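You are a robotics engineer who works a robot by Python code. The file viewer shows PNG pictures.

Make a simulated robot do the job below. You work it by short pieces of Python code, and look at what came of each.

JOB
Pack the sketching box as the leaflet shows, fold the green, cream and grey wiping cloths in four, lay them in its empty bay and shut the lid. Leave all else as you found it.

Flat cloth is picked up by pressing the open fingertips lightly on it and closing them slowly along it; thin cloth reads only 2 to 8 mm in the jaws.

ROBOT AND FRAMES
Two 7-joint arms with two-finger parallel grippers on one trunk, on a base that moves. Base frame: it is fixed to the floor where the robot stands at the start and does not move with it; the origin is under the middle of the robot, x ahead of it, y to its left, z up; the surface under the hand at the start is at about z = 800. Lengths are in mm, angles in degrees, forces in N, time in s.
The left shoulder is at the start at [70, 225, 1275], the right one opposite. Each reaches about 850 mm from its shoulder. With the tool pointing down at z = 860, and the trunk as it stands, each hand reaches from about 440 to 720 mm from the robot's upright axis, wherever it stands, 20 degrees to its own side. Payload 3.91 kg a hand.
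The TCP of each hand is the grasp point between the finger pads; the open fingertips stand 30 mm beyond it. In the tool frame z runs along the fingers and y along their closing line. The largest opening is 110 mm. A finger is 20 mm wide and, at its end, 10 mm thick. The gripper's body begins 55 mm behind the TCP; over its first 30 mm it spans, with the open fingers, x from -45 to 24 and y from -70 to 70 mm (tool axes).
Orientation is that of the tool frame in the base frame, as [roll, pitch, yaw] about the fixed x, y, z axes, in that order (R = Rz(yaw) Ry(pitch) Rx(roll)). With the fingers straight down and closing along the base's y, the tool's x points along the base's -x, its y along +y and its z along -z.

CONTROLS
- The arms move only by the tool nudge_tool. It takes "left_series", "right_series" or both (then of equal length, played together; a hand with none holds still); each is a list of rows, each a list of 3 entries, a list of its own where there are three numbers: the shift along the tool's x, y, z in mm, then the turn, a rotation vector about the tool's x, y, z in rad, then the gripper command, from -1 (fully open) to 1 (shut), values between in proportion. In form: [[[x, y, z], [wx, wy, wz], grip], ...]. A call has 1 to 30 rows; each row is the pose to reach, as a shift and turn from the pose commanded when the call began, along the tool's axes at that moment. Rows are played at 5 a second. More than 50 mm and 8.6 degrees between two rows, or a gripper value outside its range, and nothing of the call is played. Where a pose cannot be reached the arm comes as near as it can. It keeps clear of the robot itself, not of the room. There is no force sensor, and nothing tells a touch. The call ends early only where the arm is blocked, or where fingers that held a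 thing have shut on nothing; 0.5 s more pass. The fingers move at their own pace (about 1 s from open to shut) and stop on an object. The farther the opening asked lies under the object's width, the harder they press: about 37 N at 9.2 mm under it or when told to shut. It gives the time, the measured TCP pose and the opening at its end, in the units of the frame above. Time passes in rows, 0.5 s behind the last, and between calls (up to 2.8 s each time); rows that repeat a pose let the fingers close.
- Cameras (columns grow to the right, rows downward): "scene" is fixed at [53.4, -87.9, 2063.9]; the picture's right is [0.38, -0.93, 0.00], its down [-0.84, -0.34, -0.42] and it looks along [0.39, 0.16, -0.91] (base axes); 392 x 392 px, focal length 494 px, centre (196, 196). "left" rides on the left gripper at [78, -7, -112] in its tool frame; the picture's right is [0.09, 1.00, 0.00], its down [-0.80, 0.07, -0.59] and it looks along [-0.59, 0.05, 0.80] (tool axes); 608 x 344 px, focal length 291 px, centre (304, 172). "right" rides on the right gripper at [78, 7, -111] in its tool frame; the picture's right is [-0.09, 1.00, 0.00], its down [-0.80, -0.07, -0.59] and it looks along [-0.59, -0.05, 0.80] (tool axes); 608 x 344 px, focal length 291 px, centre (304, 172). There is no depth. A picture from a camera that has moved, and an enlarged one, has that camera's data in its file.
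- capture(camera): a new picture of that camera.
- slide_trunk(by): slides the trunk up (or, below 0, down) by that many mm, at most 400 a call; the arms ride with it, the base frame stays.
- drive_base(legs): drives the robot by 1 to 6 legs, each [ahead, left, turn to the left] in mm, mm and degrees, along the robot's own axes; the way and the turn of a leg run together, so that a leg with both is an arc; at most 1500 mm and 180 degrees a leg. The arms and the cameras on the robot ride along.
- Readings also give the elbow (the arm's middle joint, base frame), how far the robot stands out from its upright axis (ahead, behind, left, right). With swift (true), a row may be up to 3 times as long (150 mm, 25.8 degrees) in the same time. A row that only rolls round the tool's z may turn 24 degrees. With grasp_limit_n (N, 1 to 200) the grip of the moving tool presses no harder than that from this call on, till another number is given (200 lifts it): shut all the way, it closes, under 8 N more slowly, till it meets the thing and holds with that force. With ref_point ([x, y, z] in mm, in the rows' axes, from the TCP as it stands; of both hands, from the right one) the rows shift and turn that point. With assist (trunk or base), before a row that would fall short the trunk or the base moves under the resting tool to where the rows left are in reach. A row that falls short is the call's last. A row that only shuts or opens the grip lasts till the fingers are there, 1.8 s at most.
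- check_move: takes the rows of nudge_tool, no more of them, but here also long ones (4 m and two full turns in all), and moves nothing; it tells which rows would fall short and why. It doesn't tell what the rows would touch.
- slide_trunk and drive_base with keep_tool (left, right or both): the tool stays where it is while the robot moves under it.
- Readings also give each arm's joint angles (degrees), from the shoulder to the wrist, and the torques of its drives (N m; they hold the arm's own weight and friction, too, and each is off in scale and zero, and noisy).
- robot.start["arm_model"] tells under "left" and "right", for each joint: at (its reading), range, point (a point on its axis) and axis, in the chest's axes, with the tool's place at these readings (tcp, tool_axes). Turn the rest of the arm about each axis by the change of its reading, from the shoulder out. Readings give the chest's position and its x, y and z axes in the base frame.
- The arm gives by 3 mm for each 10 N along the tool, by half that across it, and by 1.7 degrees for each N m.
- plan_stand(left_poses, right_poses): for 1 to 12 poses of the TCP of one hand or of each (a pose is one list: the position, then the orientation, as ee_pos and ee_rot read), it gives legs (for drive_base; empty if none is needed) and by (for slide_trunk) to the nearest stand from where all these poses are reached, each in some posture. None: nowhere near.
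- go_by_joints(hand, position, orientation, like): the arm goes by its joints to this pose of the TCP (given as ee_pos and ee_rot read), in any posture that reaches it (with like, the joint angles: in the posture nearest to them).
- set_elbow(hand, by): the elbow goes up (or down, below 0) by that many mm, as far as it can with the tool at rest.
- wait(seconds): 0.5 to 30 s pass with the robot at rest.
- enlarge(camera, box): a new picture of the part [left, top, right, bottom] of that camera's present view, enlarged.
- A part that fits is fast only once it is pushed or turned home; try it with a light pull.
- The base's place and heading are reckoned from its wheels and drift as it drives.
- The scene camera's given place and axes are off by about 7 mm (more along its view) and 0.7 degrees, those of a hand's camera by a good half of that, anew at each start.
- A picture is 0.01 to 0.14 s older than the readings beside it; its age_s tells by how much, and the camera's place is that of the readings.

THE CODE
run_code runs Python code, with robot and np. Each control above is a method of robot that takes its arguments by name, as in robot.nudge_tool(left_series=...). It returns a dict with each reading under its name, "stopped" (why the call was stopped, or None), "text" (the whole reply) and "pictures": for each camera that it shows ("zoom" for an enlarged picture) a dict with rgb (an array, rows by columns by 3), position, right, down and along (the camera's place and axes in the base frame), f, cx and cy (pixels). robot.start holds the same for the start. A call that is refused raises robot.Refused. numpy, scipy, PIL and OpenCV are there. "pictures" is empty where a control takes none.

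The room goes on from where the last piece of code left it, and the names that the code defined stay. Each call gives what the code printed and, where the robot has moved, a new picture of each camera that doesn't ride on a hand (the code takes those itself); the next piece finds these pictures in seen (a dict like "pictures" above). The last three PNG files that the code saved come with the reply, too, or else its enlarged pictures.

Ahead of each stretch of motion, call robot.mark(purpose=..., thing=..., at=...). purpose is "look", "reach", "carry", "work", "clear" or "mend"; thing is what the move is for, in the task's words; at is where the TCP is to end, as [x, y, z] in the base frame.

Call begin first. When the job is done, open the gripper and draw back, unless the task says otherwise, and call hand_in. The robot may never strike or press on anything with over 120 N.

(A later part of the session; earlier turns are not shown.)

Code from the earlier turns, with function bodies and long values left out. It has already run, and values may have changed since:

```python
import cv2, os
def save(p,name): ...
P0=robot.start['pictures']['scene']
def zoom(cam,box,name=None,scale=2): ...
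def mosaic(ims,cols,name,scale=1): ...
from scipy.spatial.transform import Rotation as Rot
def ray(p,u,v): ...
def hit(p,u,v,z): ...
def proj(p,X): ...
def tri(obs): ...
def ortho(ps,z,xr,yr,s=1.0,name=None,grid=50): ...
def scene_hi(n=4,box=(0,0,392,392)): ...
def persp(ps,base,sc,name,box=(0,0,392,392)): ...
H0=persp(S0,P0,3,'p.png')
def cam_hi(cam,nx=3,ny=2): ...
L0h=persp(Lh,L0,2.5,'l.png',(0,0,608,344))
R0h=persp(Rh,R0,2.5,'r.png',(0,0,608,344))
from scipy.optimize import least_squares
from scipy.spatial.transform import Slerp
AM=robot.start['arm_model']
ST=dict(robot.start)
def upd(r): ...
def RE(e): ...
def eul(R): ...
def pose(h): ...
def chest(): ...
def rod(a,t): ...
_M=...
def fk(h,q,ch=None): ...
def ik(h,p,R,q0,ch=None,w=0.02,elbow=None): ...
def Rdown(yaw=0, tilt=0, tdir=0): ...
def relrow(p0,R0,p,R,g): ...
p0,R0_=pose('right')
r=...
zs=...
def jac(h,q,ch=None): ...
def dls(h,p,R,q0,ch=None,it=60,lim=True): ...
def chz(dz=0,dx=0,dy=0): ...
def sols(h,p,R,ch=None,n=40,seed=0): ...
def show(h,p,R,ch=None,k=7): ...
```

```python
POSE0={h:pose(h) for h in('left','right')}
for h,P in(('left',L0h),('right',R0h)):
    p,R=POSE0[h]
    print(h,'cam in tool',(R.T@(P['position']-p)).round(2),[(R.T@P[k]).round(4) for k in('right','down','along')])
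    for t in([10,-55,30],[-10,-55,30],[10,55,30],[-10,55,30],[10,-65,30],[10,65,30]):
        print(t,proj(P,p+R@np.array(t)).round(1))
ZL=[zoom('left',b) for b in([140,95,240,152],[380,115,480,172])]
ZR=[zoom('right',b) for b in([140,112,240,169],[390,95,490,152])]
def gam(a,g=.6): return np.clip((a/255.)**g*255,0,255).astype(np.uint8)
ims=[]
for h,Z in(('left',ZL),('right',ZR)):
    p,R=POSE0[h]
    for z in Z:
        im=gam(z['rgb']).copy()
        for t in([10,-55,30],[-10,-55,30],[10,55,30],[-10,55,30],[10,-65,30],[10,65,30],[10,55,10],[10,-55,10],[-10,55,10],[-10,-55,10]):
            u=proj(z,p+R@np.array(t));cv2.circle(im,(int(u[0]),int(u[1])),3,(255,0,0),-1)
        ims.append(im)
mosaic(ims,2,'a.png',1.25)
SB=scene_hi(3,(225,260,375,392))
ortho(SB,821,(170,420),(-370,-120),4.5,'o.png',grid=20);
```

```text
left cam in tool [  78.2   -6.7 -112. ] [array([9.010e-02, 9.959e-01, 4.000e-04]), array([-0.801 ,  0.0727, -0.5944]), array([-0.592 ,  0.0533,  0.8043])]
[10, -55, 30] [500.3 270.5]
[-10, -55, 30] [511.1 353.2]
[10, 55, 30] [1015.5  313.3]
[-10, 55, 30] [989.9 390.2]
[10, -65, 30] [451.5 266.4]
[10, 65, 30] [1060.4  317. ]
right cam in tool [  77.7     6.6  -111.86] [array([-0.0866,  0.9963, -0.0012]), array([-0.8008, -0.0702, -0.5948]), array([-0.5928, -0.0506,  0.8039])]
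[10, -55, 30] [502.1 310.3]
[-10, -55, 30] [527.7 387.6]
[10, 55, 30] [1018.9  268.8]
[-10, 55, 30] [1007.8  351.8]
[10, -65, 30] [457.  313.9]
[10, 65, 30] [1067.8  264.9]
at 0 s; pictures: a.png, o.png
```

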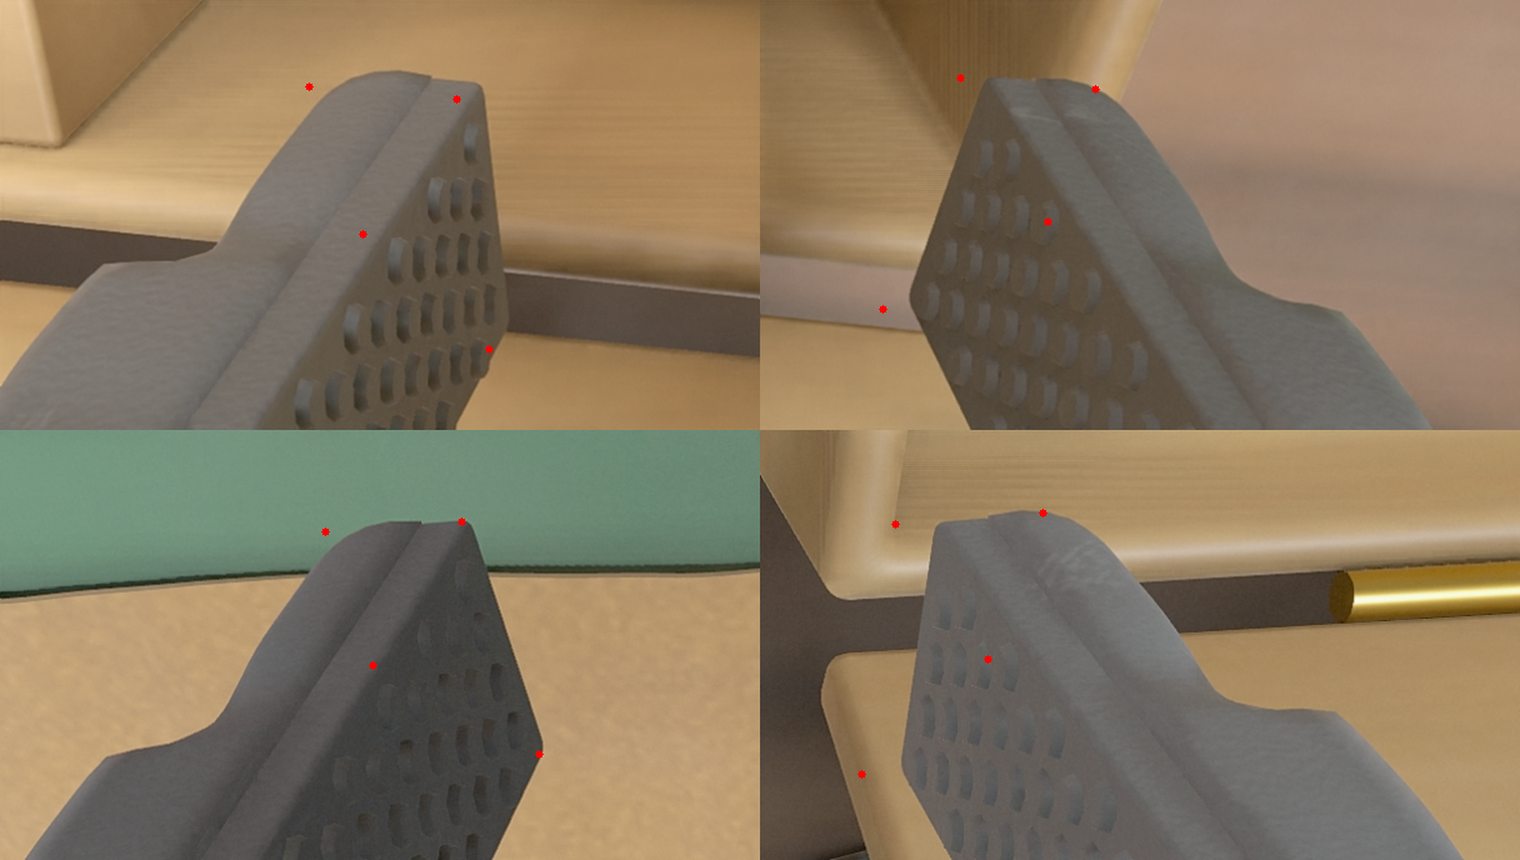

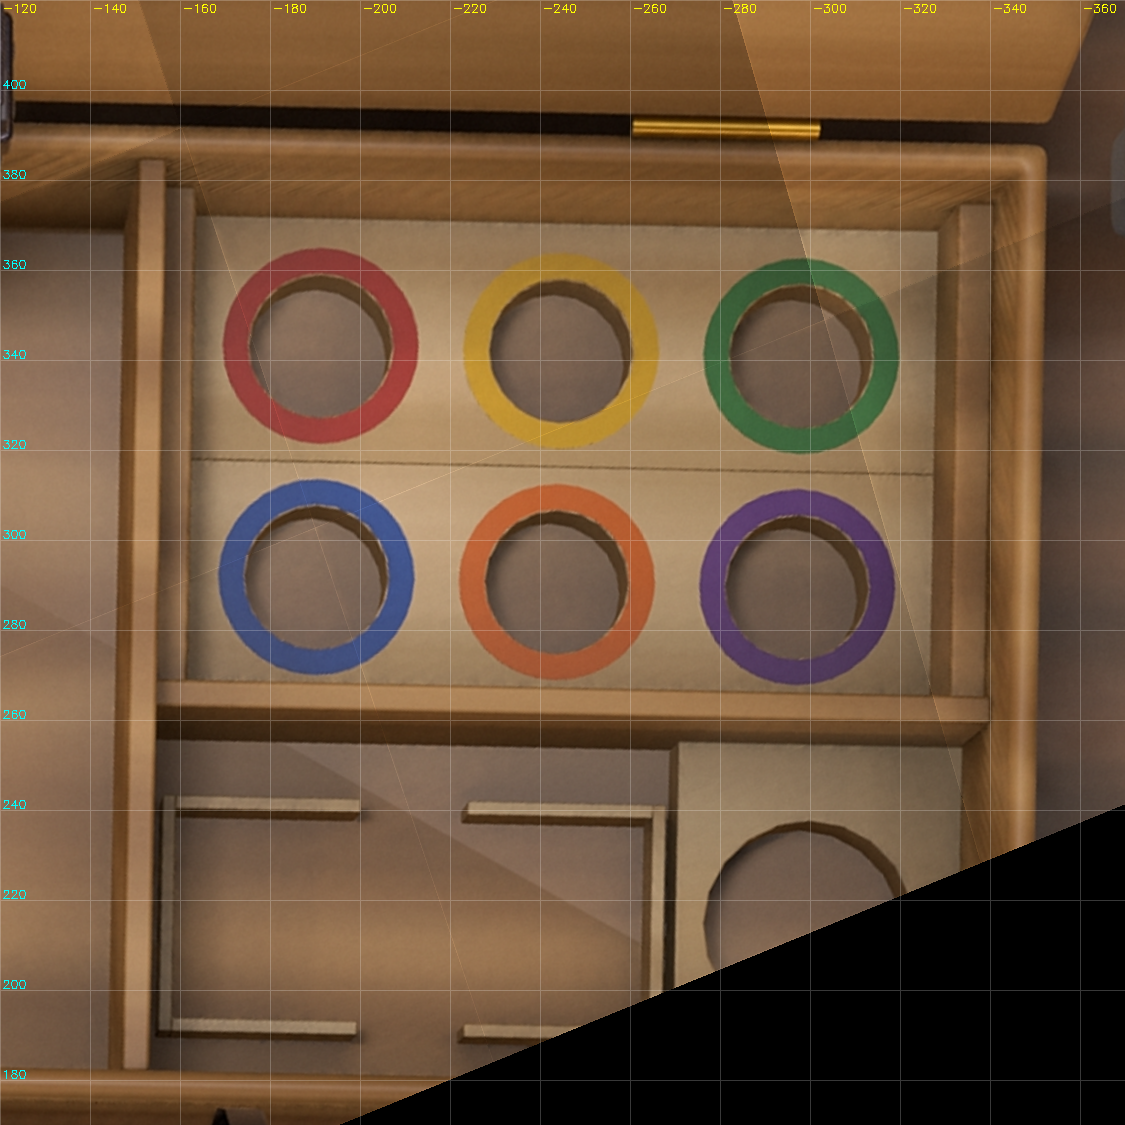

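```python
def obox(c,hs,R=np.eye(3)): return (np.array(c,float),np.array(hs,float),np.array(R))
def abox(x,y,z): return obox([np.mean(x),np.mean(y),np.mean(z)],[abs(x[1]-x[0])/2,abs(y[1]-y[0])/2,abs(z[1]-z[0])/2])
def sdf(b,X):
    d=np.abs((X-b[0])@b[2])-b[1]
    return np.linalg.norm(np.maximum(d,0),axis=-1)+np.minimum(d.max(-1),0)
def lidbox(ang=14.5,hx=391,hz=872,L=215,y=(-353,40),yaw=-1.2):
    R=Rot.from_euler('z',yaw,degrees=True).as_matrix()@rod([0,1,0],np.radians(ang))
    return obox(np.array([hx,np.mean(y),hz])+R@[4,0,L/2],[4,abs(y[1]-y[0])/2,L/2],R)
ENV=dict(lid=lidbox(),table=abox((90,700),(-1200,1200),(760,798)),wall=abox((685,800),(-1200,1200),(700,2000)),
 shelf=abox((480,700),(8,480),(1115,1160)),leaf=abox((500,700),(30,480),(1150,1500)),
 bw=abox((378,388),(-352,36),(800,868)),fw=abox((178,188),(-352,36),(800,868)),rw=abox((178,388),(-352,-343),(800,868)),lw=abox((178,388),(27,36),(800,868)),dv=abox((178,388),(-160,-153),(800,866)))
def grid3(x,y,z,n): return np.array(np.meshgrid(np.linspace(*x,n[0]),np.linspace(*y,n[1]),np.linspace(*z,n[2]))).reshape(3,-1).T
def toolpts(h,w):
    s=-7 if h=='left' else 7
    parts={'tip':np.vstack([grid3((-10,10),(k*w/2,k*(w/2+10)),(10,30),(2,2,3)) for k in(1,-1)]),
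     'fing':np.vstack([grid3((-11,11),(k*w/2,k*(w/2+19)),(-55,8),(2,2,6)) for k in(1,-1)]),
     'body':np.vstack([grid3((-45,24),(-70,70),(-120,-55),(4,8,4)),grid3((-25,20),(-w/2-27,w/2+27),(-80,-55),(2,2,2))]),
     'cam':grid3((62,108),(s-18,s+18),(-140,-98),(3,3,3))}
    return parts
def clear(h,q,w=110,ch=None,env=None,skip=()):
    p,R,pts,ax=fk(h,q,ch);env=env or ENV
    S={k:(p+v@R.T,0) for k,v in toolpts(h,w).items()}
    S['roll']=(p+np.array([[0,0,-120],[0,0,-150]])@R.T,45)
    S['w6']=(pts[5]+np.outer([-22,0,22],ax[5]),48);S['w5']=(pts[4]+np.outer([-22,0,22],ax[4]),48)
    S['fore']=(np.linspace(pts[3],pts[4],12),42);S['elb']=(pts[3][None],65);S['upper']=(np.linspace(pts[2],pts[3],6),52)
    out=[]
    for k,(X,r) in S.items():
        for n,b in env.items():
            if (k,n) in skip: continue
            out.append((float(sdf(b,X).min()-r),k,n))
    out.sort();return out
def fmtc(c,n=2): return ' '.join('%s-%s:%.0f'%(k,e,d) for d,k,e in c[:n])
def G(w): return float(np.clip(1-2*w/110,-1,1))
from scipy.interpolate import PchipInterpolator
from scipy.spatial.transform import RotationSpline
def mkpath(p0,R0,w0,wps,v=42,om=7.5,n=None,ease=(True,True),smooth=True):
    # wps: list of (p,R,w). Returns list of (p,R,w) rows
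    Ps=np.array([p0]+[np.array(a[0],float) for a in wps]);Rs=Rot.from_matrix(np.array([R0]+[a[1] for a in wps]));Ws=np.array([w0]+[a[2] for a in wps],float)
    d=np.maximum(np.maximum(np.linalg.norm(np.diff(Ps,axis=0),axis=1)/v,np.degrees((Rs[:-1].inv()*Rs[1:]).magnitude())/om),1e-3)
    t=np.r_[0,np.cumsum(d)]
    fp=PchipInterpolator(t,Ps) if smooth and len(t)>2 else (lambda s:np.stack([np.interp(s,t,Ps[:,i]) for i in range(3)],-1))
    sl=Slerp(t,Rs);s=np.linspace(0,t[-1],600);P=fp(s);Q=sl(np.clip(s,0,t[-1]))
    c=np.r_[0,np.cumsum(np.maximum(np.linalg.norm(np.diff(P,axis=0),axis=1)/v,np.degrees((Q[:-1].inv()*Q[1:]).magnitude())/om)+1e-9)]
    T=c[-1];N=n or max(1,int(np.ceil(T+0.5*ease[0]+0.9*ease[1])))
    wt=np.ones(N)
    if N>2:
        if ease[0]: wt[0]=.55
        if ease[1]: wt[-1]=.4;wt[-2]=.75
    cs=np.cumsum(wt)/wt.sum()*T;si=np.clip(np.interp(cs,c,s),0,t[-1])
    return [(np.array(a),b,float(w)) for a,b,w in zip(fp(si),sl(si).as_matrix(),np.interp(si,t,Ws))]
CMD={h:pose(h) for h in('left','right')};WC={'left':110.,'right':110.}
def torows(h,path): return [relrow(*CMD[h],p,R,G(w)) for p,R,w in path]
def sim(h,path,q=None,verbose=True,skip=(),env=None,ch=None):
    q=np.array(ST[h+'_joint angles'] if q is None else q,float)
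    for i,(p,R,w) in enumerate(path):
        q,e=dls(h,p,R,q,ch)
        if verbose: print(i,p.round().astype(int),'q',q.round().astype(int),'e%.0f'%e,'elbz%.0f'%fk(h,q,ch)[2][3][2],fmtc(clear(h,q,max(w,0),ch,skip=skip,env=env)))
    return q
def chk(**paths):
    r=robot.check_move(**{h+'_series':torows(h,p) for h,p in paths.items()});print(r['text']);return r
def rep(r,hs=('left','right')):
    print('t',r['t'],'stopped',r['stopped'])
    for h in hs: print(h,r[h+'_ee_pos'],r[h+'_ee_rot'],'w',r[h+'_width'],'q',np.round(r[h+'_joint angles']).astype(int),'elb',r[h+'_elbow'],'err',(pose(h)[0]-CMD[h][0]).round(1))
def run(left=None,right=None,**kw):
    ps={h:list(p) for h,p in(('left',left),('right',right)) if p}
    n=max(len(p) for p in ps.values())
    for h in ps: ps[h]+= [ps[h][-1]]*(n-len(ps[h]))
    for i in range(0,n,30):
        r=upd(robot.nudge_tool(**{h+'_series':torows(h,p[i:i+30]) for h,p in ps.items()},**kw))
        for h,p in ps.items():
            CMD[h]=p[i:i+30][-1][:2];WC[h]=p[i:i+30][-1][2]
        extra=[l for l in r['text'].split('\n') if l.split(':')[0] not in robot.start and not l.startswith('at ')]
        if extra: print('!!',extra)
        if r['stopped'] or any('short' in l for l in extra):
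            for h in ps: CMD[h]=pose(h)
            break
    rep(r,ps.keys());return r
def path(h,wps,**kw): return mkpath(*CMD[h],WC[h],wps,**kw)
def Ry(yaw,tilt): return Rdown(yaw,tilt,yaw)
pl=path('left',[([352,10,935],Ry(0,8),100),([385,135,930],Ry(0,10),80),([420,175,910],Ry(0,10),64)])
sim('left',pl);chk(left=pl)
tp,tR=np.array([480,-460,990.]),Ry(75,20)
show('right',tp,tR,k=14)
```

```text
0 [363 -36 932] q [   7   -2  -44  110    3 -115   41] e0 elbz980 body-lid:16 tip-lid:25
1 [353   1 935] q [   3    5  -44  119    3 -112   42] e0 elbz976 body-lid:33 tip-lid:35
2 [354  39 935] q [  -1    9  -39  123    3 -111   38] e0 elbz977 tip-lid:33 body-lid:34
3 [363  76 934] q [  -5   10  -33  126    3 -109   31] e0 elbz978 tip-lid:25 body-lid:27
4 [375 112 932] q [  -7   10  -25  127    4 -108   23] e0 elbz978 body-lid:16 fing-lid:24
5 [392 146 927] q [  -8    8  -18  126    5 -106   15] e0 elbz978 body-lid:37 fing-lid:50
6 [410 166 917] q [  -8    6  -13  122    5 -104   10] e0 elbz976 w6-shelf:52 body-lid:56
7 [420 175 910] q [  -7    5  -11  120    5 -103    8] e0 elbz976 w6-shelf:44 roll-shelf:58
left hand would fall short: row 6, 7, 8 (row 6: the arm would meet the robot's body; short by 37.0 mm and 0.0 degrees; another posture of the arm reaches the last pose; with assist the robot looks for a place from which the rows are in reach)
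right [ 480. -460.  990.] 23
  q [ 72  73 -73  73 -84  14  15] elb [ 172 -507 1249] w5 [ 457 -529 1243]
  q [ 73  73 -73  73 -84  15  15] elb [ 172 -507 1250] w5 [ 456 -529 1243]
  q [ 92  74 -99  76 -77  21  18] elb [ 172 -508 1276] w5 [ 455 -520 1243]
  q [-66 108  51  79 -68  29  23] elb [ 174 -505 1308] w5 [ 452 -511 1242]
  q [-66 108  51  79 -68  29  23] elb [ 174 -505 1308] w5 [ 452 -511 1242]
  q [-66 108  51  79 -68  29  23] elb [ 174 -505 1308] w5 [ 452 -511 1242]
  q [-56 111  35  81 -61  33  27] elb [ 177 -501 1329] w5 [ 448 -506 1240]
  q [ 125   69 -146   81  -60   34   28] elb [ 177 -500 1331] w5 [ 448 -505 1240]
  q [106  12 120  74  82  17 115] elb [ 351 -302 1348] w5 [ 435 -550 1233]
  q [-44 118  14  84 -46  40  37] elb [ 186 -487 1366] w5 [ 440 -499 1236]
  q [-43 120  10  85 -41  41  39] elb [ 189 -482 1375] w5 [ 437 -499 1235]
  q [-40 129  -5  87 -21  45  52] elb [ 207 -458 1408] w5 [ 426 -500 1229]
  q [128  27 146  84  42  41  91] elb [ 289 -369 1423] w5 [ 410 -530 1221]
  q [-47 147 -26  87  24  45  80] elb [ 261 -396 1432] w5 [ 410 -519 1222]
at 0 s; pictures: scene
```

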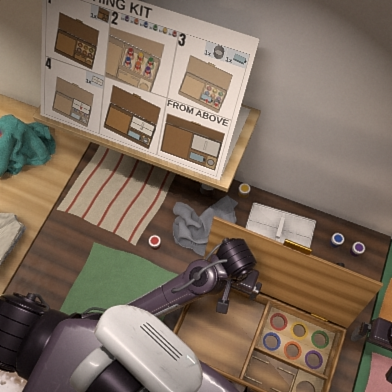

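```python
def chk(**paths):
    r=robot.check_move(**{h+'_series':torows(h,p) for h,p in paths.items()});print([l for l in r['text'].split('\n') if not l.startswith('at ')]);return r
for yaw,t in((0,0),(0,10),(-30,10),(20,10),(-60,10),(-90,10),(0,20)):
    pl=path('left',[([352,10,935],Ry(yaw*.2,t*.8),100),([385,135,930],Ry(yaw*.7,t),80),([420,175,910],Ry(yaw,t),64),([425,178,850],Ry(yaw,t),64)])
    print(yaw,t,len(pl),end=' ');chk(left=pl)
pl=path('left',[([352,10,935],Ry(0,0),100),([420,110,930],Ry(0,0),80),([470,175,930],Ry(0,0),64),([500,250,900],Ry(0,0),64)]);chk(left=pl)
show('left',[425,178,850],Ry(0,10),k=20)
print(robot.plan_stand(left_poses=[[425,178,850,*eul(Ry(0,10))]])['text'])
```

```text
0 0 9 ['left hand would fall short: row 1, 2, 3, 4, 5, 6, 7, 8, 9 (row 1: joint 6 at its end (1 is at the shoulder); short by 18.0 mm and 0.0 degrees; another posture of the arm reaches the last pose; with assist the robot looks for a place from which the rows are in reach)']
0 10 9 ["left hand would fall short: row 5, 6, 7 (row 5: the arm would meet the robot's body; short by 9.0 mm and 0.0 degrees; another posture of the arm reaches the last pose; with assist the robot looks for a place from which the rows are in reach)"]
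-30 10 10 ["left hand would fall short: row 4, 5, 6, 7, 8, 9, 10 (row 4: the arm would meet the robot's body; short by 37.0 mm and 4.0 degrees; another posture of the arm reaches the last pose; with assist the robot looks for a place from which the rows are in reach)"]
20 10 9 ['every row is in reach']
-60 10 12 ["left hand would fall short: row 4, 5, 6, 7, 8, 9, 10, 11, 12 (row 4: the arm would meet the robot's body; short by 32.0 mm and 7.0 degrees; another posture of the arm reaches the last pose; with assist the robot looks for a place from which the rows are in reach)"]
-90 10 16 ["left hand would fall short: row 4, 5, 6, 7, 8, 9, 10, 11, 12, 13, 14, 15, 16 (row 4: the arm would meet the robot's body; short by 21.0 mm and 7.0 degrees; another posture of the arm reaches the last pose; with assist the robot looks for a place from which the rows are in reach)"]
0 20 10 ['every row is in reach']
['left hand would fall short: row 1, 2, 3, 4, 5, 6, 7, 8, 9, 10, 11 (row 1: joint 6 at its end (1 is at the shoulder); short by 16.0 mm and 0.0 degrees; another posture of the arm reaches the last pose; with assist the robot looks for a place from which the rows are in reach)']
left [425, 178, 850] 15
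  q [ -9  -1  -2 112 -25 -93  27] elb [ 45 220 976] w5 [ 327  212 1021]
  q [ -6  -5   4 110 -48 -95  42] elb [ 58 200 976] w5 [ 339  228 1021]
  q [ -8   6 -14 112  16 -93  -1] elb [ 46 249 977] w5 [ 319  177 1020]
  q [ -6   8 -19 111  34 -94 -14] elb [ 57 261 977] w5 [ 321  160 1020]
  q [ -5   9 -21 111  39 -94 -17] elb [ 61 264 977] w5 [ 322  156 1019]
  q [ -2 -10  11 107 -70 -98  57] elb [ 78 178 978] w5 [ 353  240 1020]
  q [ -1  12 -27 108  60 -96 -31] elb [ 82 277 979] w5 [ 330  140 1018]
  q [ 37  43 -55 104 -84 -44 134] elb [ 217  418 1097] w5 [ 418  215 1097]
  q [ 39  44 -58 104 -83 -43 135] elb [ 221  421 1104] w5 [ 418  214 1098]
  q [ 40  44 -59 104 -82 -42 135] elb [ 223  422 1107] w5 [ 417  213 1098]
  q [ 40  44 -59 104 -82 -42 135] elb [ 223  422 1108] w5 [ 417  213 1098]
  q [ 44  46 -65 105 -79 -40 137] elb [ 231  427 1121] w5 [ 416  211 1100]
  q [ 47  46 -68 105 -78 -38 138] elb [ 235  429 1129] w5 [ 415  209 1101]
  q [  81   45 -112  108  -60  -23  149] elb [ 291  425 1232] w5 [ 405  193 1109]
  q [  83   44 -114  108  -58  -23  150] elb [ 294  422 1239] w5 [ 405  192 1110]
legs: []
by: 0.0
at 0 s; pictures: scene
```

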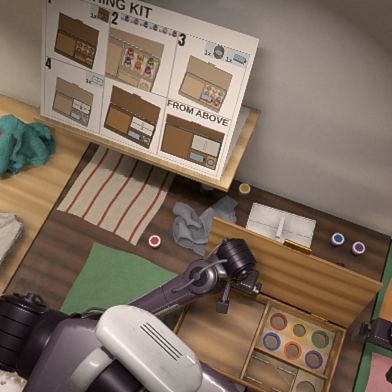

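```python
def simsum(h,segs,q,ch,p0,R0,w0=60,skip=(('tip','table'),)):
    for name,wps in segs:
        pa=mkpath(p0,R0,w0,wps);worst=(1e9,);me=0;q2=[]
        for p,R,w in pa:
            q,e=dls(h,p,R,q,ch);me=max(me,e);c=clear(h,q,w,ch,skip=skip)[0];worst=min(worst,c);q2.append(q[1])
        p0,R0,w0=pa[-1]
        print('  %-8s n%d q'%(name,len(pa)),q.round().astype(int),'elb',fk(h,q,ch)[2][3].round().astype(int),'err%.0f'%me,'q2max%.0f'%max(q2),fmtc([worst]))
    return q
for dz in(0,60,110):
  for like in([80,72,-85,77,-80,20,18],[110,70,-125,77,-70,25,20]):
    ch=chz(dz);print(dz,like)
    q,e=dls('right',tp,tR,like,ch);print(q.round(),e)
    segs=[('purple',[([590,-380,920],Ry(40,15),50),([603,-335,865],Ry(20,15),50)]),
      ('hole',[([590,-360,910],Ry(20,15),30),([520,-450,930],Ry(20,15),30),([370,-440,940],Ry(10,15),30),([298,-305,930],Ry(0,15),30),([298,-305,865],Ry(0,15),30)]),
      ('blue',[([298,-305,930],Ry(0,15),40),([370,-440,940],Ry(10,15),40),([520,-450,930],Ry(20,15),40),([600,-290,920],Ry(20,15),50),([605,-280,865],Ry(20,15),50)]),
      ('hole',[([600,-290,920],Ry(20,15),30),([520,-450,930],Ry(20,15),30),([370,-440,940],Ry(10,15),30),([298,-200,930],Ry(0,15),30),([298,-197,865],Ry(0,15),30)])]
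    simsum('right',segs,q,ch,tp,tR)
```

```text
0 [80, 72, -85, 77, -80, 20, 18]
[ 82.  74. -85.  75. -81.  18.  16.] 0.006973019009273422
  purple   n9 q [ 68  47 -82  64 -60  -8  82] elb [ 273 -432 1194] err0 q2max71 body-wall:26
  hole     n15 q [ 52  89 -94 133 -42 -35 117] elb [  88 -525 1260] err0 q2max103 fing-rw:4
  blue     n17 q [ 67  43 -80  67 -62 -13  88] elb [ 285 -415 1186] err0 q2max103 fing-rw:8
  hole     n19 q [ 50  64 -88 133 -65 -49 147] elb [ 184 -486 1181] err0 q2max102 fing-dv:3
0 [110, 70, -125, 77, -70, 25, 20]
[ 110.   73. -124.   78.  -70.   27.   22.] 0.0018536632689903371
  purple   n9 q [  84   46 -112   68  -49    4   95] elb [ 289 -428 1243] err0 q2max70 body-wall:26
  hole     n15 q [  86   89 -128  133  -42  -35  118] elb [  89 -525 1262] err0 q2max105 fing-rw:4
  blue     n17 q [  85   41 -113   71  -49    2  102] elb [ 306 -409 1246] err0 q2max105 fing-rw:8
  hole     n19 q [  84   57 -126  134  -53  -43  156] elb [ 244 -468 1246] err0 q2max104 fing-dv:3
60 [80, 72, -85, 77, -80, 20, 18]
[ 75.  72. -88.  72. -72.  19.  16.] 0.04314402292426119
  purple   n9 q [ 62  42 -82  55 -54  -7  77] elb [ 278 -412 1226] err0 q2max69 body-wall:26
  hole     n15 q [ 41  83 -93 124 -29 -37 109] elb [ 108 -520 1290] err0 q2max98 fing-rw:4
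  blue     n17 q [ 61  38 -80  58 -55 -13  82] elb [ 287 -396 1217] err0 q2max98 fing-rw:8
  hole     n19 q [ 40  63 -89 124 -46 -52 128] elb [ 168 -484 1218] err0 q2max97 fing-dv:3
60 [110, 70, -125, 77, -70, 25, 20]
[ 102.   70. -125.   76.  -59.   28.   24.] 0.07041688806127823
  purple   n9 q [  75   41 -110   59  -43    5   92] elb [ 298 -409 1267] err0 q2max68 body-wall:26
  hole     n15 q [  72   81 -126  124  -27  -36  112] elb [ 128 -518 1304] err0 q2max99 fing-rw:4
  blue     n17 q [  76   37 -111   62  -44    1   98] elb [ 311 -391 1267] err0 q2max99 fing-rw:8
  hole     n19 q [  71   57 -124  125  -40  -47  141] elb [ 236 -466 1267] err0 q2max98 fing-dv:3
110 [80, 72, -85, 77, -80, 20, 18]
[ 70.  69. -90.  68. -65.  20.  15.] 0.002885753018133842
  purple   n9 q [ 57  36 -81  44 -49  -5  72] elb [ 285 -385 1250] err0 q2max66 body-wall:26
  hole     n15 q [ 32  76 -90 115 -22 -37 103] elb [ 118 -511 1308] err0 q2max92 fing-rw:4
  blue     n17 q [ 56  33 -79  48 -50 -12  76] elb [ 290 -371 1242] err0 q2max92 fing-rw:8
  hole     n19 q [ 31  60 -87 116 -31 -52 114] elb [ 157 -475 1243] err0 q2max91 fing-dv:3
110 [110, 70, -125, 77, -70, 25, 20]
[  94.   67. -126.   72.  -50.   29.   26.] 0.002342235555595056
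  purple   n9 q [  68   36 -109   48  -39    7   89] elb [ 304 -384 1283] err0 q2max64 body-wall:26
  hole     n15 q [  60   74 -122  115  -18  -35  109] elb [ 152 -508 1327] err0 q2max92 fing-rw:4
  blue     n17 q [  68   32 -108   52  -40    2   94] elb [ 313 -368 1282] err0 q2max92 fing-rw:8
  hole     n19 q [  59   55 -119  116  -29  -48  130] elb [ 226 -461 1282] err0 q2max91 fing-dv:3
at 0 s; pictures: none, as the robot has not moved
```

```python
tp,tR=np.array([490,-470,990.]),Ry(70,18)
qt,e=dls('right',tp,tR,[98,72,-108,77,-74,24,20]);print(qt.round(),e)
q0=np.array(ST['right_joint angles'])
for s in np.linspace(0,1,13):
    q=q0+(qt-q0)*s;p,R,pts,_=fk('right',q);print(p.round(),pts[3].round(),fmtc(clear('right',q,110)))
pl=path('left',[([352,10,935],Ry(0,12),100),([385,135,930],Ry(0,18),80),([415,175,910],Ry(0,18),64)])
sim('left',pl);chk(left=pl)
```

```text
[  99.   73. -108.   75.  -74.   22.   24.] 0.004000381367137028
[ 361. -417.  959.] [ 110. -521. 1312.] body-lid:17 tip-lid:30
[ 363. -433.  958.] [  99. -523. 1304.] body-lid:22 tip-lid:34
[ 365. -444.  954.] [  92. -524. 1294.] body-lid:30 tip-lid:39
[ 369. -449.  949.] [  88. -525. 1282.] body-lid:36 tip-lid:42
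[ 375. -451.  943.] [  89. -525. 1271.] body-lid:38 tip-lid:41
[ 384. -449.  938.] [  94. -524. 1261.] body-lid:37 tip-lid:38
[ 396. -446.  935.] [ 103. -523. 1253.] tip-lid:33 body-lid:35
[ 409. -442.  934.] [ 114. -521. 1248.] tip-lid:28 body-lid:32
[ 424. -440.  936.] [ 127. -519. 1247.] tip-lid:26 body-lid:30
[ 441. -441.  943.] [ 142. -516. 1250.] tip-lid:29 body-lid:32
[ 458. -445.  953.] [ 156. -513. 1258.] body-lid:38 tip-lid:39
[ 474. -455.  969.] [ 168. -509. 1270.] body-lid:50 tip-lid:55
[ 490. -470.  990.] [ 178. -505. 1286.] body-lid:68 tip-lid:78
0 [363 -36 932] q [   7   -2  -45  110    3 -114   42] e0 elbz980 body-lid:17 tip-lid:24
1 [353   0 935] q [   4    8  -47  120    3 -110   45] e0 elbz978 tip-lid:33 body-lid:37
2 [354  37 935] q [   0   14  -43  125    2 -107   42] e0 elbz981 tip-lid:31 body-lid:40
3 [362  74 934] q [  -4   16  -37  129    3 -104   36] e0 elbz983 tip-lid:23 fing-lid:33
4 [375 110 932] q [  -9   16  -29  130    4 -100   29] e0 elbz986 tip-lid:21 fing-lid:23
5 [390 144 928] q [-12  14 -21 130   5 -97  20] e0 elbz985 body-lid:37 fing-lid:48
6 [406 165 917] q [-13  10 -15 127   5 -95  13] e0 elbz982 body-lid:56 fing-lid:72
7 [415 175 910] q [-13   8 -13 125   5 -94  10] e0 elbz980 body-lid:66 w6-shelf:74
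['every row is in reach']
at 0 s; pictures: scene
```

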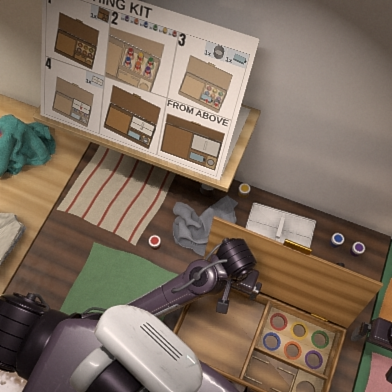

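```python
robot.mark(purpose='reach',thing='red paint pot',at=[415,175,910])
run(left=pl)
robot.mark(purpose='reach',thing='purple paint pot',at=[490,-470,990])
r=upd(robot.go_by_joints(hand='right',position=tp.tolist(),orientation=eul(tR).tolist(),like=qt.tolist()));CMD['right']=(tp,tR);rep(r)
VIEWS={}
def snap(h,key,name=None,hi=True):
    r=robot.capture(camera=h);P=r['pictures'][h]
    if hi: P=persp(cam_hi(h,2,2),P,2,None,(0,0,608,344))
    P=dict(P);P['hand']=h;P['pose']=pose(h);P['w']=ST[h+'_width'];VIEWS[key]=P
    if name: save(P,name)
    return P
for h,P,k in(('left',L0h,'L0'),('right',R0h,'R0')):
    P=dict(P);P['hand']=h;P['pose']=POSE0[h];P['w']=109.9;VIEWS[k]=P
snap('left','L1','l.png');snap('right','R1','r.png')
S1=scene_hi();H1=persp(S1,P0,3,'p.png')
```

```text
!! ["left joints allow a turn about the tool's z of: [150.0, -200.0]"]
t 2.1 stopped None
left [414.1, 174.9, 909.6] [-179.9, 18.0, -179.8] w 64.0 q [-13   8 -13 126   5 -93  10] elb [21.0, 263.0, 981.0] err [-0.9 -0.1 -0.4]
t 7.3 stopped None
left [414.8, 174.9, 910.1] [-179.9, 18.0, -179.8] w 64.0 q [-13   8 -12 126   4 -93  11] elb [20.0, 262.0, 982.0] err [-0.2 -0.1  0.1]
right [489.2, -470.3, 989.7] [179.7, 18.1, -110.2] w 109.9 q [  95   74 -102   75  -76   20   23] elb [174.0, -507.0, 1280.0] err [-0.8 -0.3 -0.3]
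at 7 s; pictures: scene, l.png, r.png, p.png
```

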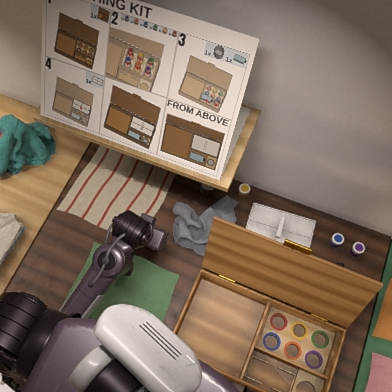

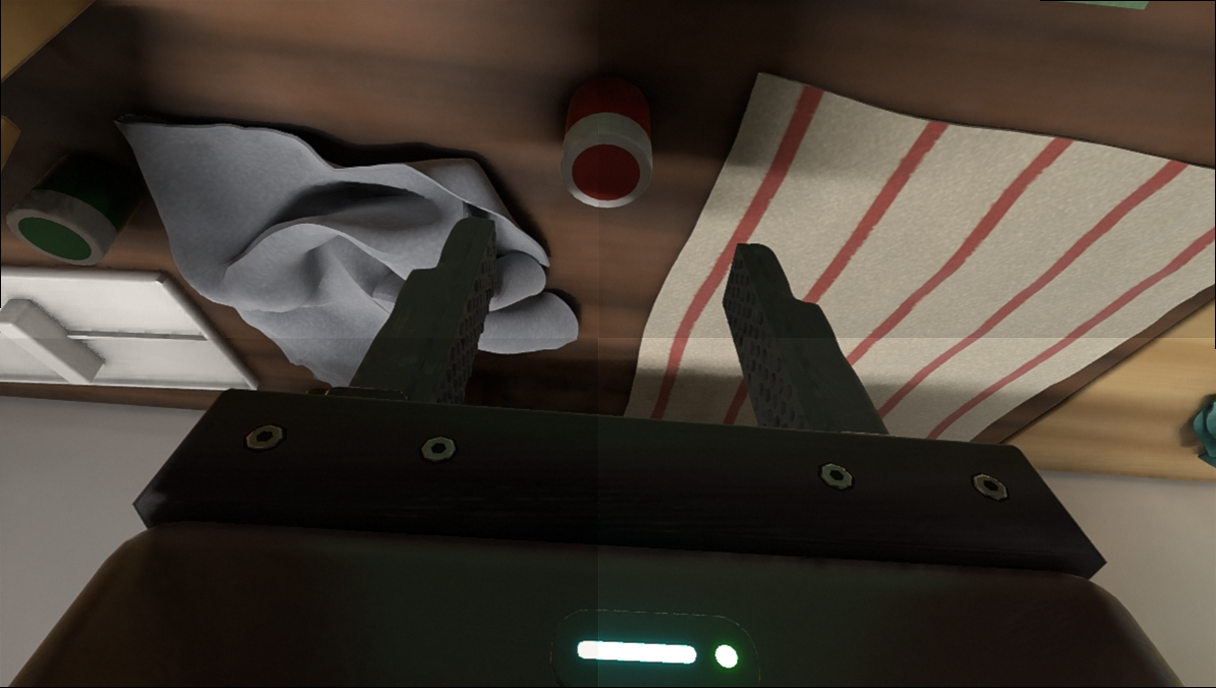

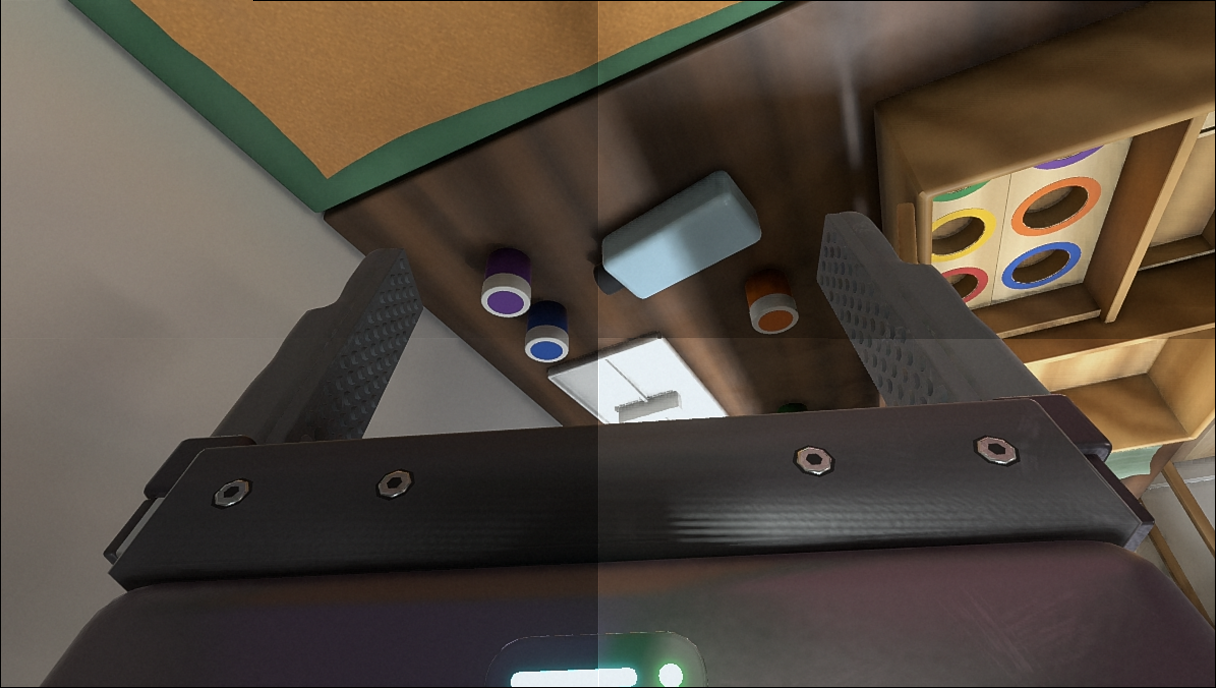

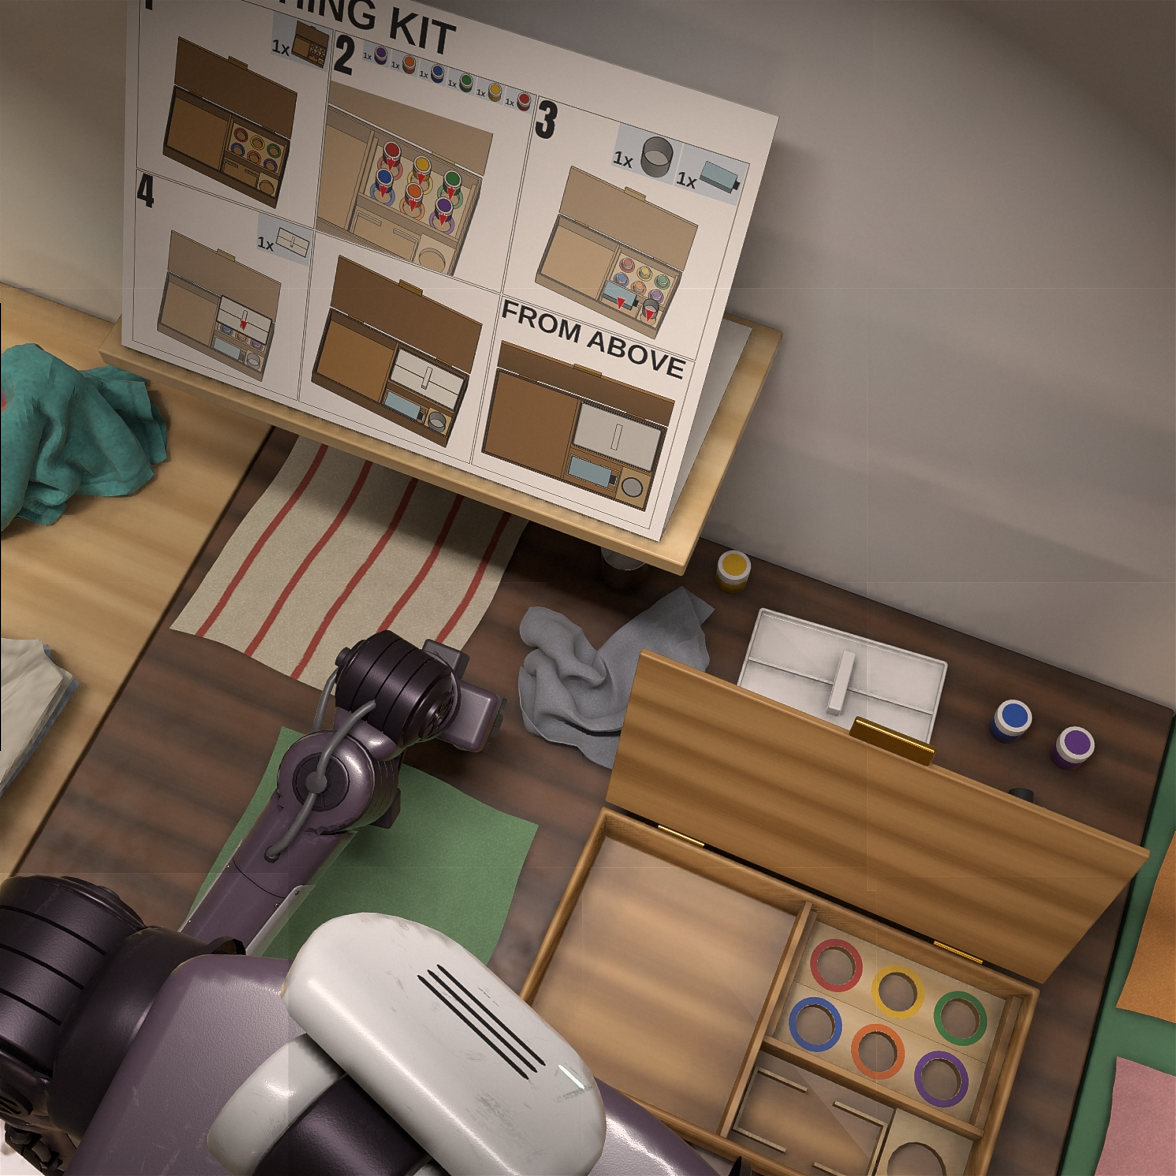

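```python
from scipy.ndimage import map_coordinates, gaussian_filter
def zoomat(cam,P,X,half):
    # P: base picture (unscaled) of cam
    u=proj(P,X);W,Hh=(392,392) if cam=='scene' else (608,344)
    hw=half*W/Hh;hh=half
    l=int(np.clip(u[0]-hw,0,W-2*hw));t=int(np.clip(u[1]-hh,0,Hh-2*hh))
    return robot.enlarge(camera=cam,box=[l,t,int(l+2*hw),int(t+2*hh)])['pictures']['zoom']
def circ(P,X0,r,sr=3.0,iters=3,sc=6,angs=None,freeR=True):
    X0=np.array(X0,float);c=X0[:2].copy();img=gaussian_filter(P['rgb'].astype(float),(0.8,0.8,0));rr=r
    th=np.radians(np.arange(0,360,4) if angs is None else np.arange(angs[0],angs[1],3))
    for it in range(iters):
        s=sr if it==0 else min(sr,1.5)
        rs=np.arange(rr-s,rr+s,0.1)
        X=np.stack([c[0]+np.outer(np.cos(th),rs),c[1]+np.outer(np.sin(th),rs),np.full((len(th),len(rs)),X0[2])],-1)
        uv=proj(P,X)-.5
        V=np.stack([map_coordinates(img[...,k],[uv[...,1],uv[...,0]],order=1,mode='nearest') for k in range(3)],-1)
        g=np.linalg.norm(np.gradient(gaussian_filter(V,(0,1.5,0)),axis=1),axis=-1)
        j=g.argmax(1);gm=g.max(1);ok=(j>0)&(j<len(rs)-1)&(gm>0.25*np.median(gm))&(uv[:,:,0].min(1)>0)&(uv[:,:,1].min(1)>0)&(uv[:,:,0].max(1)<img.shape[1]-1)
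        pts=X[np.arange(len(th)),j][ok][:,:2]
        f=lambda x:np.r_[np.linalg.norm(pts-x[:2],axis=1)-x[2],(0.01 if freeR else 30)*(x[2]-r)]
        s_=least_squares(f,[*c,rr],loss='cauchy',f_scale=0.25);c=s_.x[:2];rr=s_.x[2]
    C=np.r_[c,X0[2]];h=r*1.7
    im=ortho(P,X0[2],(c[0]-h,c[0]+h),(c[1]-h,c[1]+h),200/(2*h)+1e-6,grid=0);k=200/(2*h)
    im=gam(im,.75).copy()
    for a in pts: cv2.circle(im,(int((c[1]+h-a[1])*k),int((c[0]+h-a[0])*k)),1,(0,255,255),-1)
    return C,rr,im,float(np.median(np.abs(s_.fun)))
RB=robot.capture(camera='right')['pictures']['right'];LB=robot.capture(camera='left')['pictures']['left']
OBS=[] # (view key, point name, direction in camera coordinates)
def addobs(key,name,P,uv):
    global OBS
    OBS=[o for o in OBS if not(o[0]==key and o[1]==name)]
    OBS.append((key,name,np.array([(uv[0]-P['cx'])/P['f'],(uv[1]-P['cy'])/P['f']])))
ims=[]
def meas(key,name,Pg,uv,z,r,cam=None,base=None,**kw):
    X=hit(Pg,*uv,z);P=zoomat(cam,base,X,33) if cam else Pg
    C,rr,im,res=circ(P,X,r,**kw);cv2.putText(im,key+' '+name,(2,12),0,.45,(255,255,255),1);ims.append(im)
    addobs(key,name,P,proj(P,C));print(key,name,C.round(1),round(rr,2),round(res,2));return C
for n,uv in dict(hr=(836,965),hy=(897,990),hg=(960,1017),hb=(815,1024),ho=(878,1051),hp=(941,1079)).items(): meas('S',n,H1,uv,821,21.7,'scene',P0)
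for n,uv in dict(pp=(1076,743),pb=(1013,716),py=(734,566)).items(): meas('S',n,H1,uv,835,10.8,'scene',P0,sr=2.5)
meas('S','pr',H0,(464,720),835,10.8,sr=2.5)
for n,uv in dict(hy=(1284,103),hg=(1110,115),hr=(1462,90)).items(): meas('R0',n,R0h,uv,821,21.7)
for n,uv in dict(hy=(56,74),hr=(262,101)).items(): meas('L0',n,L0h,uv,821,21.7)
meas('L0','pr',L0h,(1371,442),835,10.8,sr=2.5)
V=VIEWS['R1']
for n,uv in dict(ho=(1056,206),hb=(1042,265)).items(): meas('R1',n,V,uv,821,21.7,'right',RB)
for n,uv in dict(pp=(506,302),pb=(547,351),po=(775,320)).items(): meas('R1',n,V,uv,835,10.8,'right',RB,sr=2.5)
V=VIEWS['L1']
for n,uv in dict(pr=(606,172),pg=(54,238)).items(): meas('L1',n,V,uv,835,10.8,'left',LB,sr=2.5)
mosaic(ims,6,'a.png',1.2)
```

```text
S hr [ 343.1 -191.3  821. ] 21.69 0.01
S hy [ 342.  -244.7  821. ] 21.68 0.09
S hg [ 340.8 -298.1  821. ] 21.67 0.01
S hb [ 291.7 -190.3  821. ] 21.69 0.01
S ho [ 290.6 -243.8  821. ] 21.72 0.01
S hp [ 289.5 -297.2  821. ] 21.68 0.0
S pp [ 601.3 -324.7  835. ] 11.23 0.01
S pb [ 604.9 -267.6  835. ] 11.23 0.01
S py [650.2  10.2 835. ] 11.28 0.01
S pr [416.6 177.6 835. ] 11.21 0.1
R0 hy [ 355.7 -250.9  821. ] 22.3 0.1
R0 hg [ 354.7 -305.4  821. ] 22.18 0.01
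R0 hr [ 356.7 -196.2  821. ] 22.3 0.09
L0 hy [ 353.3 -252.5  821. ] 22.07 0.03
L0 hr [ 355.1 -198.6  821. ] 21.88 0.01
L0 pr [431.1 169.7 835. ] 11.29 0.01
R1 ho [ 299.9 -251.1  821. ] 22.37 0.1
R1 hb [ 300.7 -196.5  821. ] 22.36 0.1
R1 pp [ 617.1 -335.9  835. ] 11.53 0.08
R1 pb [ 620.6 -277.8  835. ] 11.54 0.1
R1 po [ 466.8 -237.4  835. ] 11.61 0.1
L1 pr [429.3 173.8 835. ] 11.32 0.0
L1 pg [483.6 -34.3 835. ] 11.38 0.01
at 7 s; pictures: a.png
```

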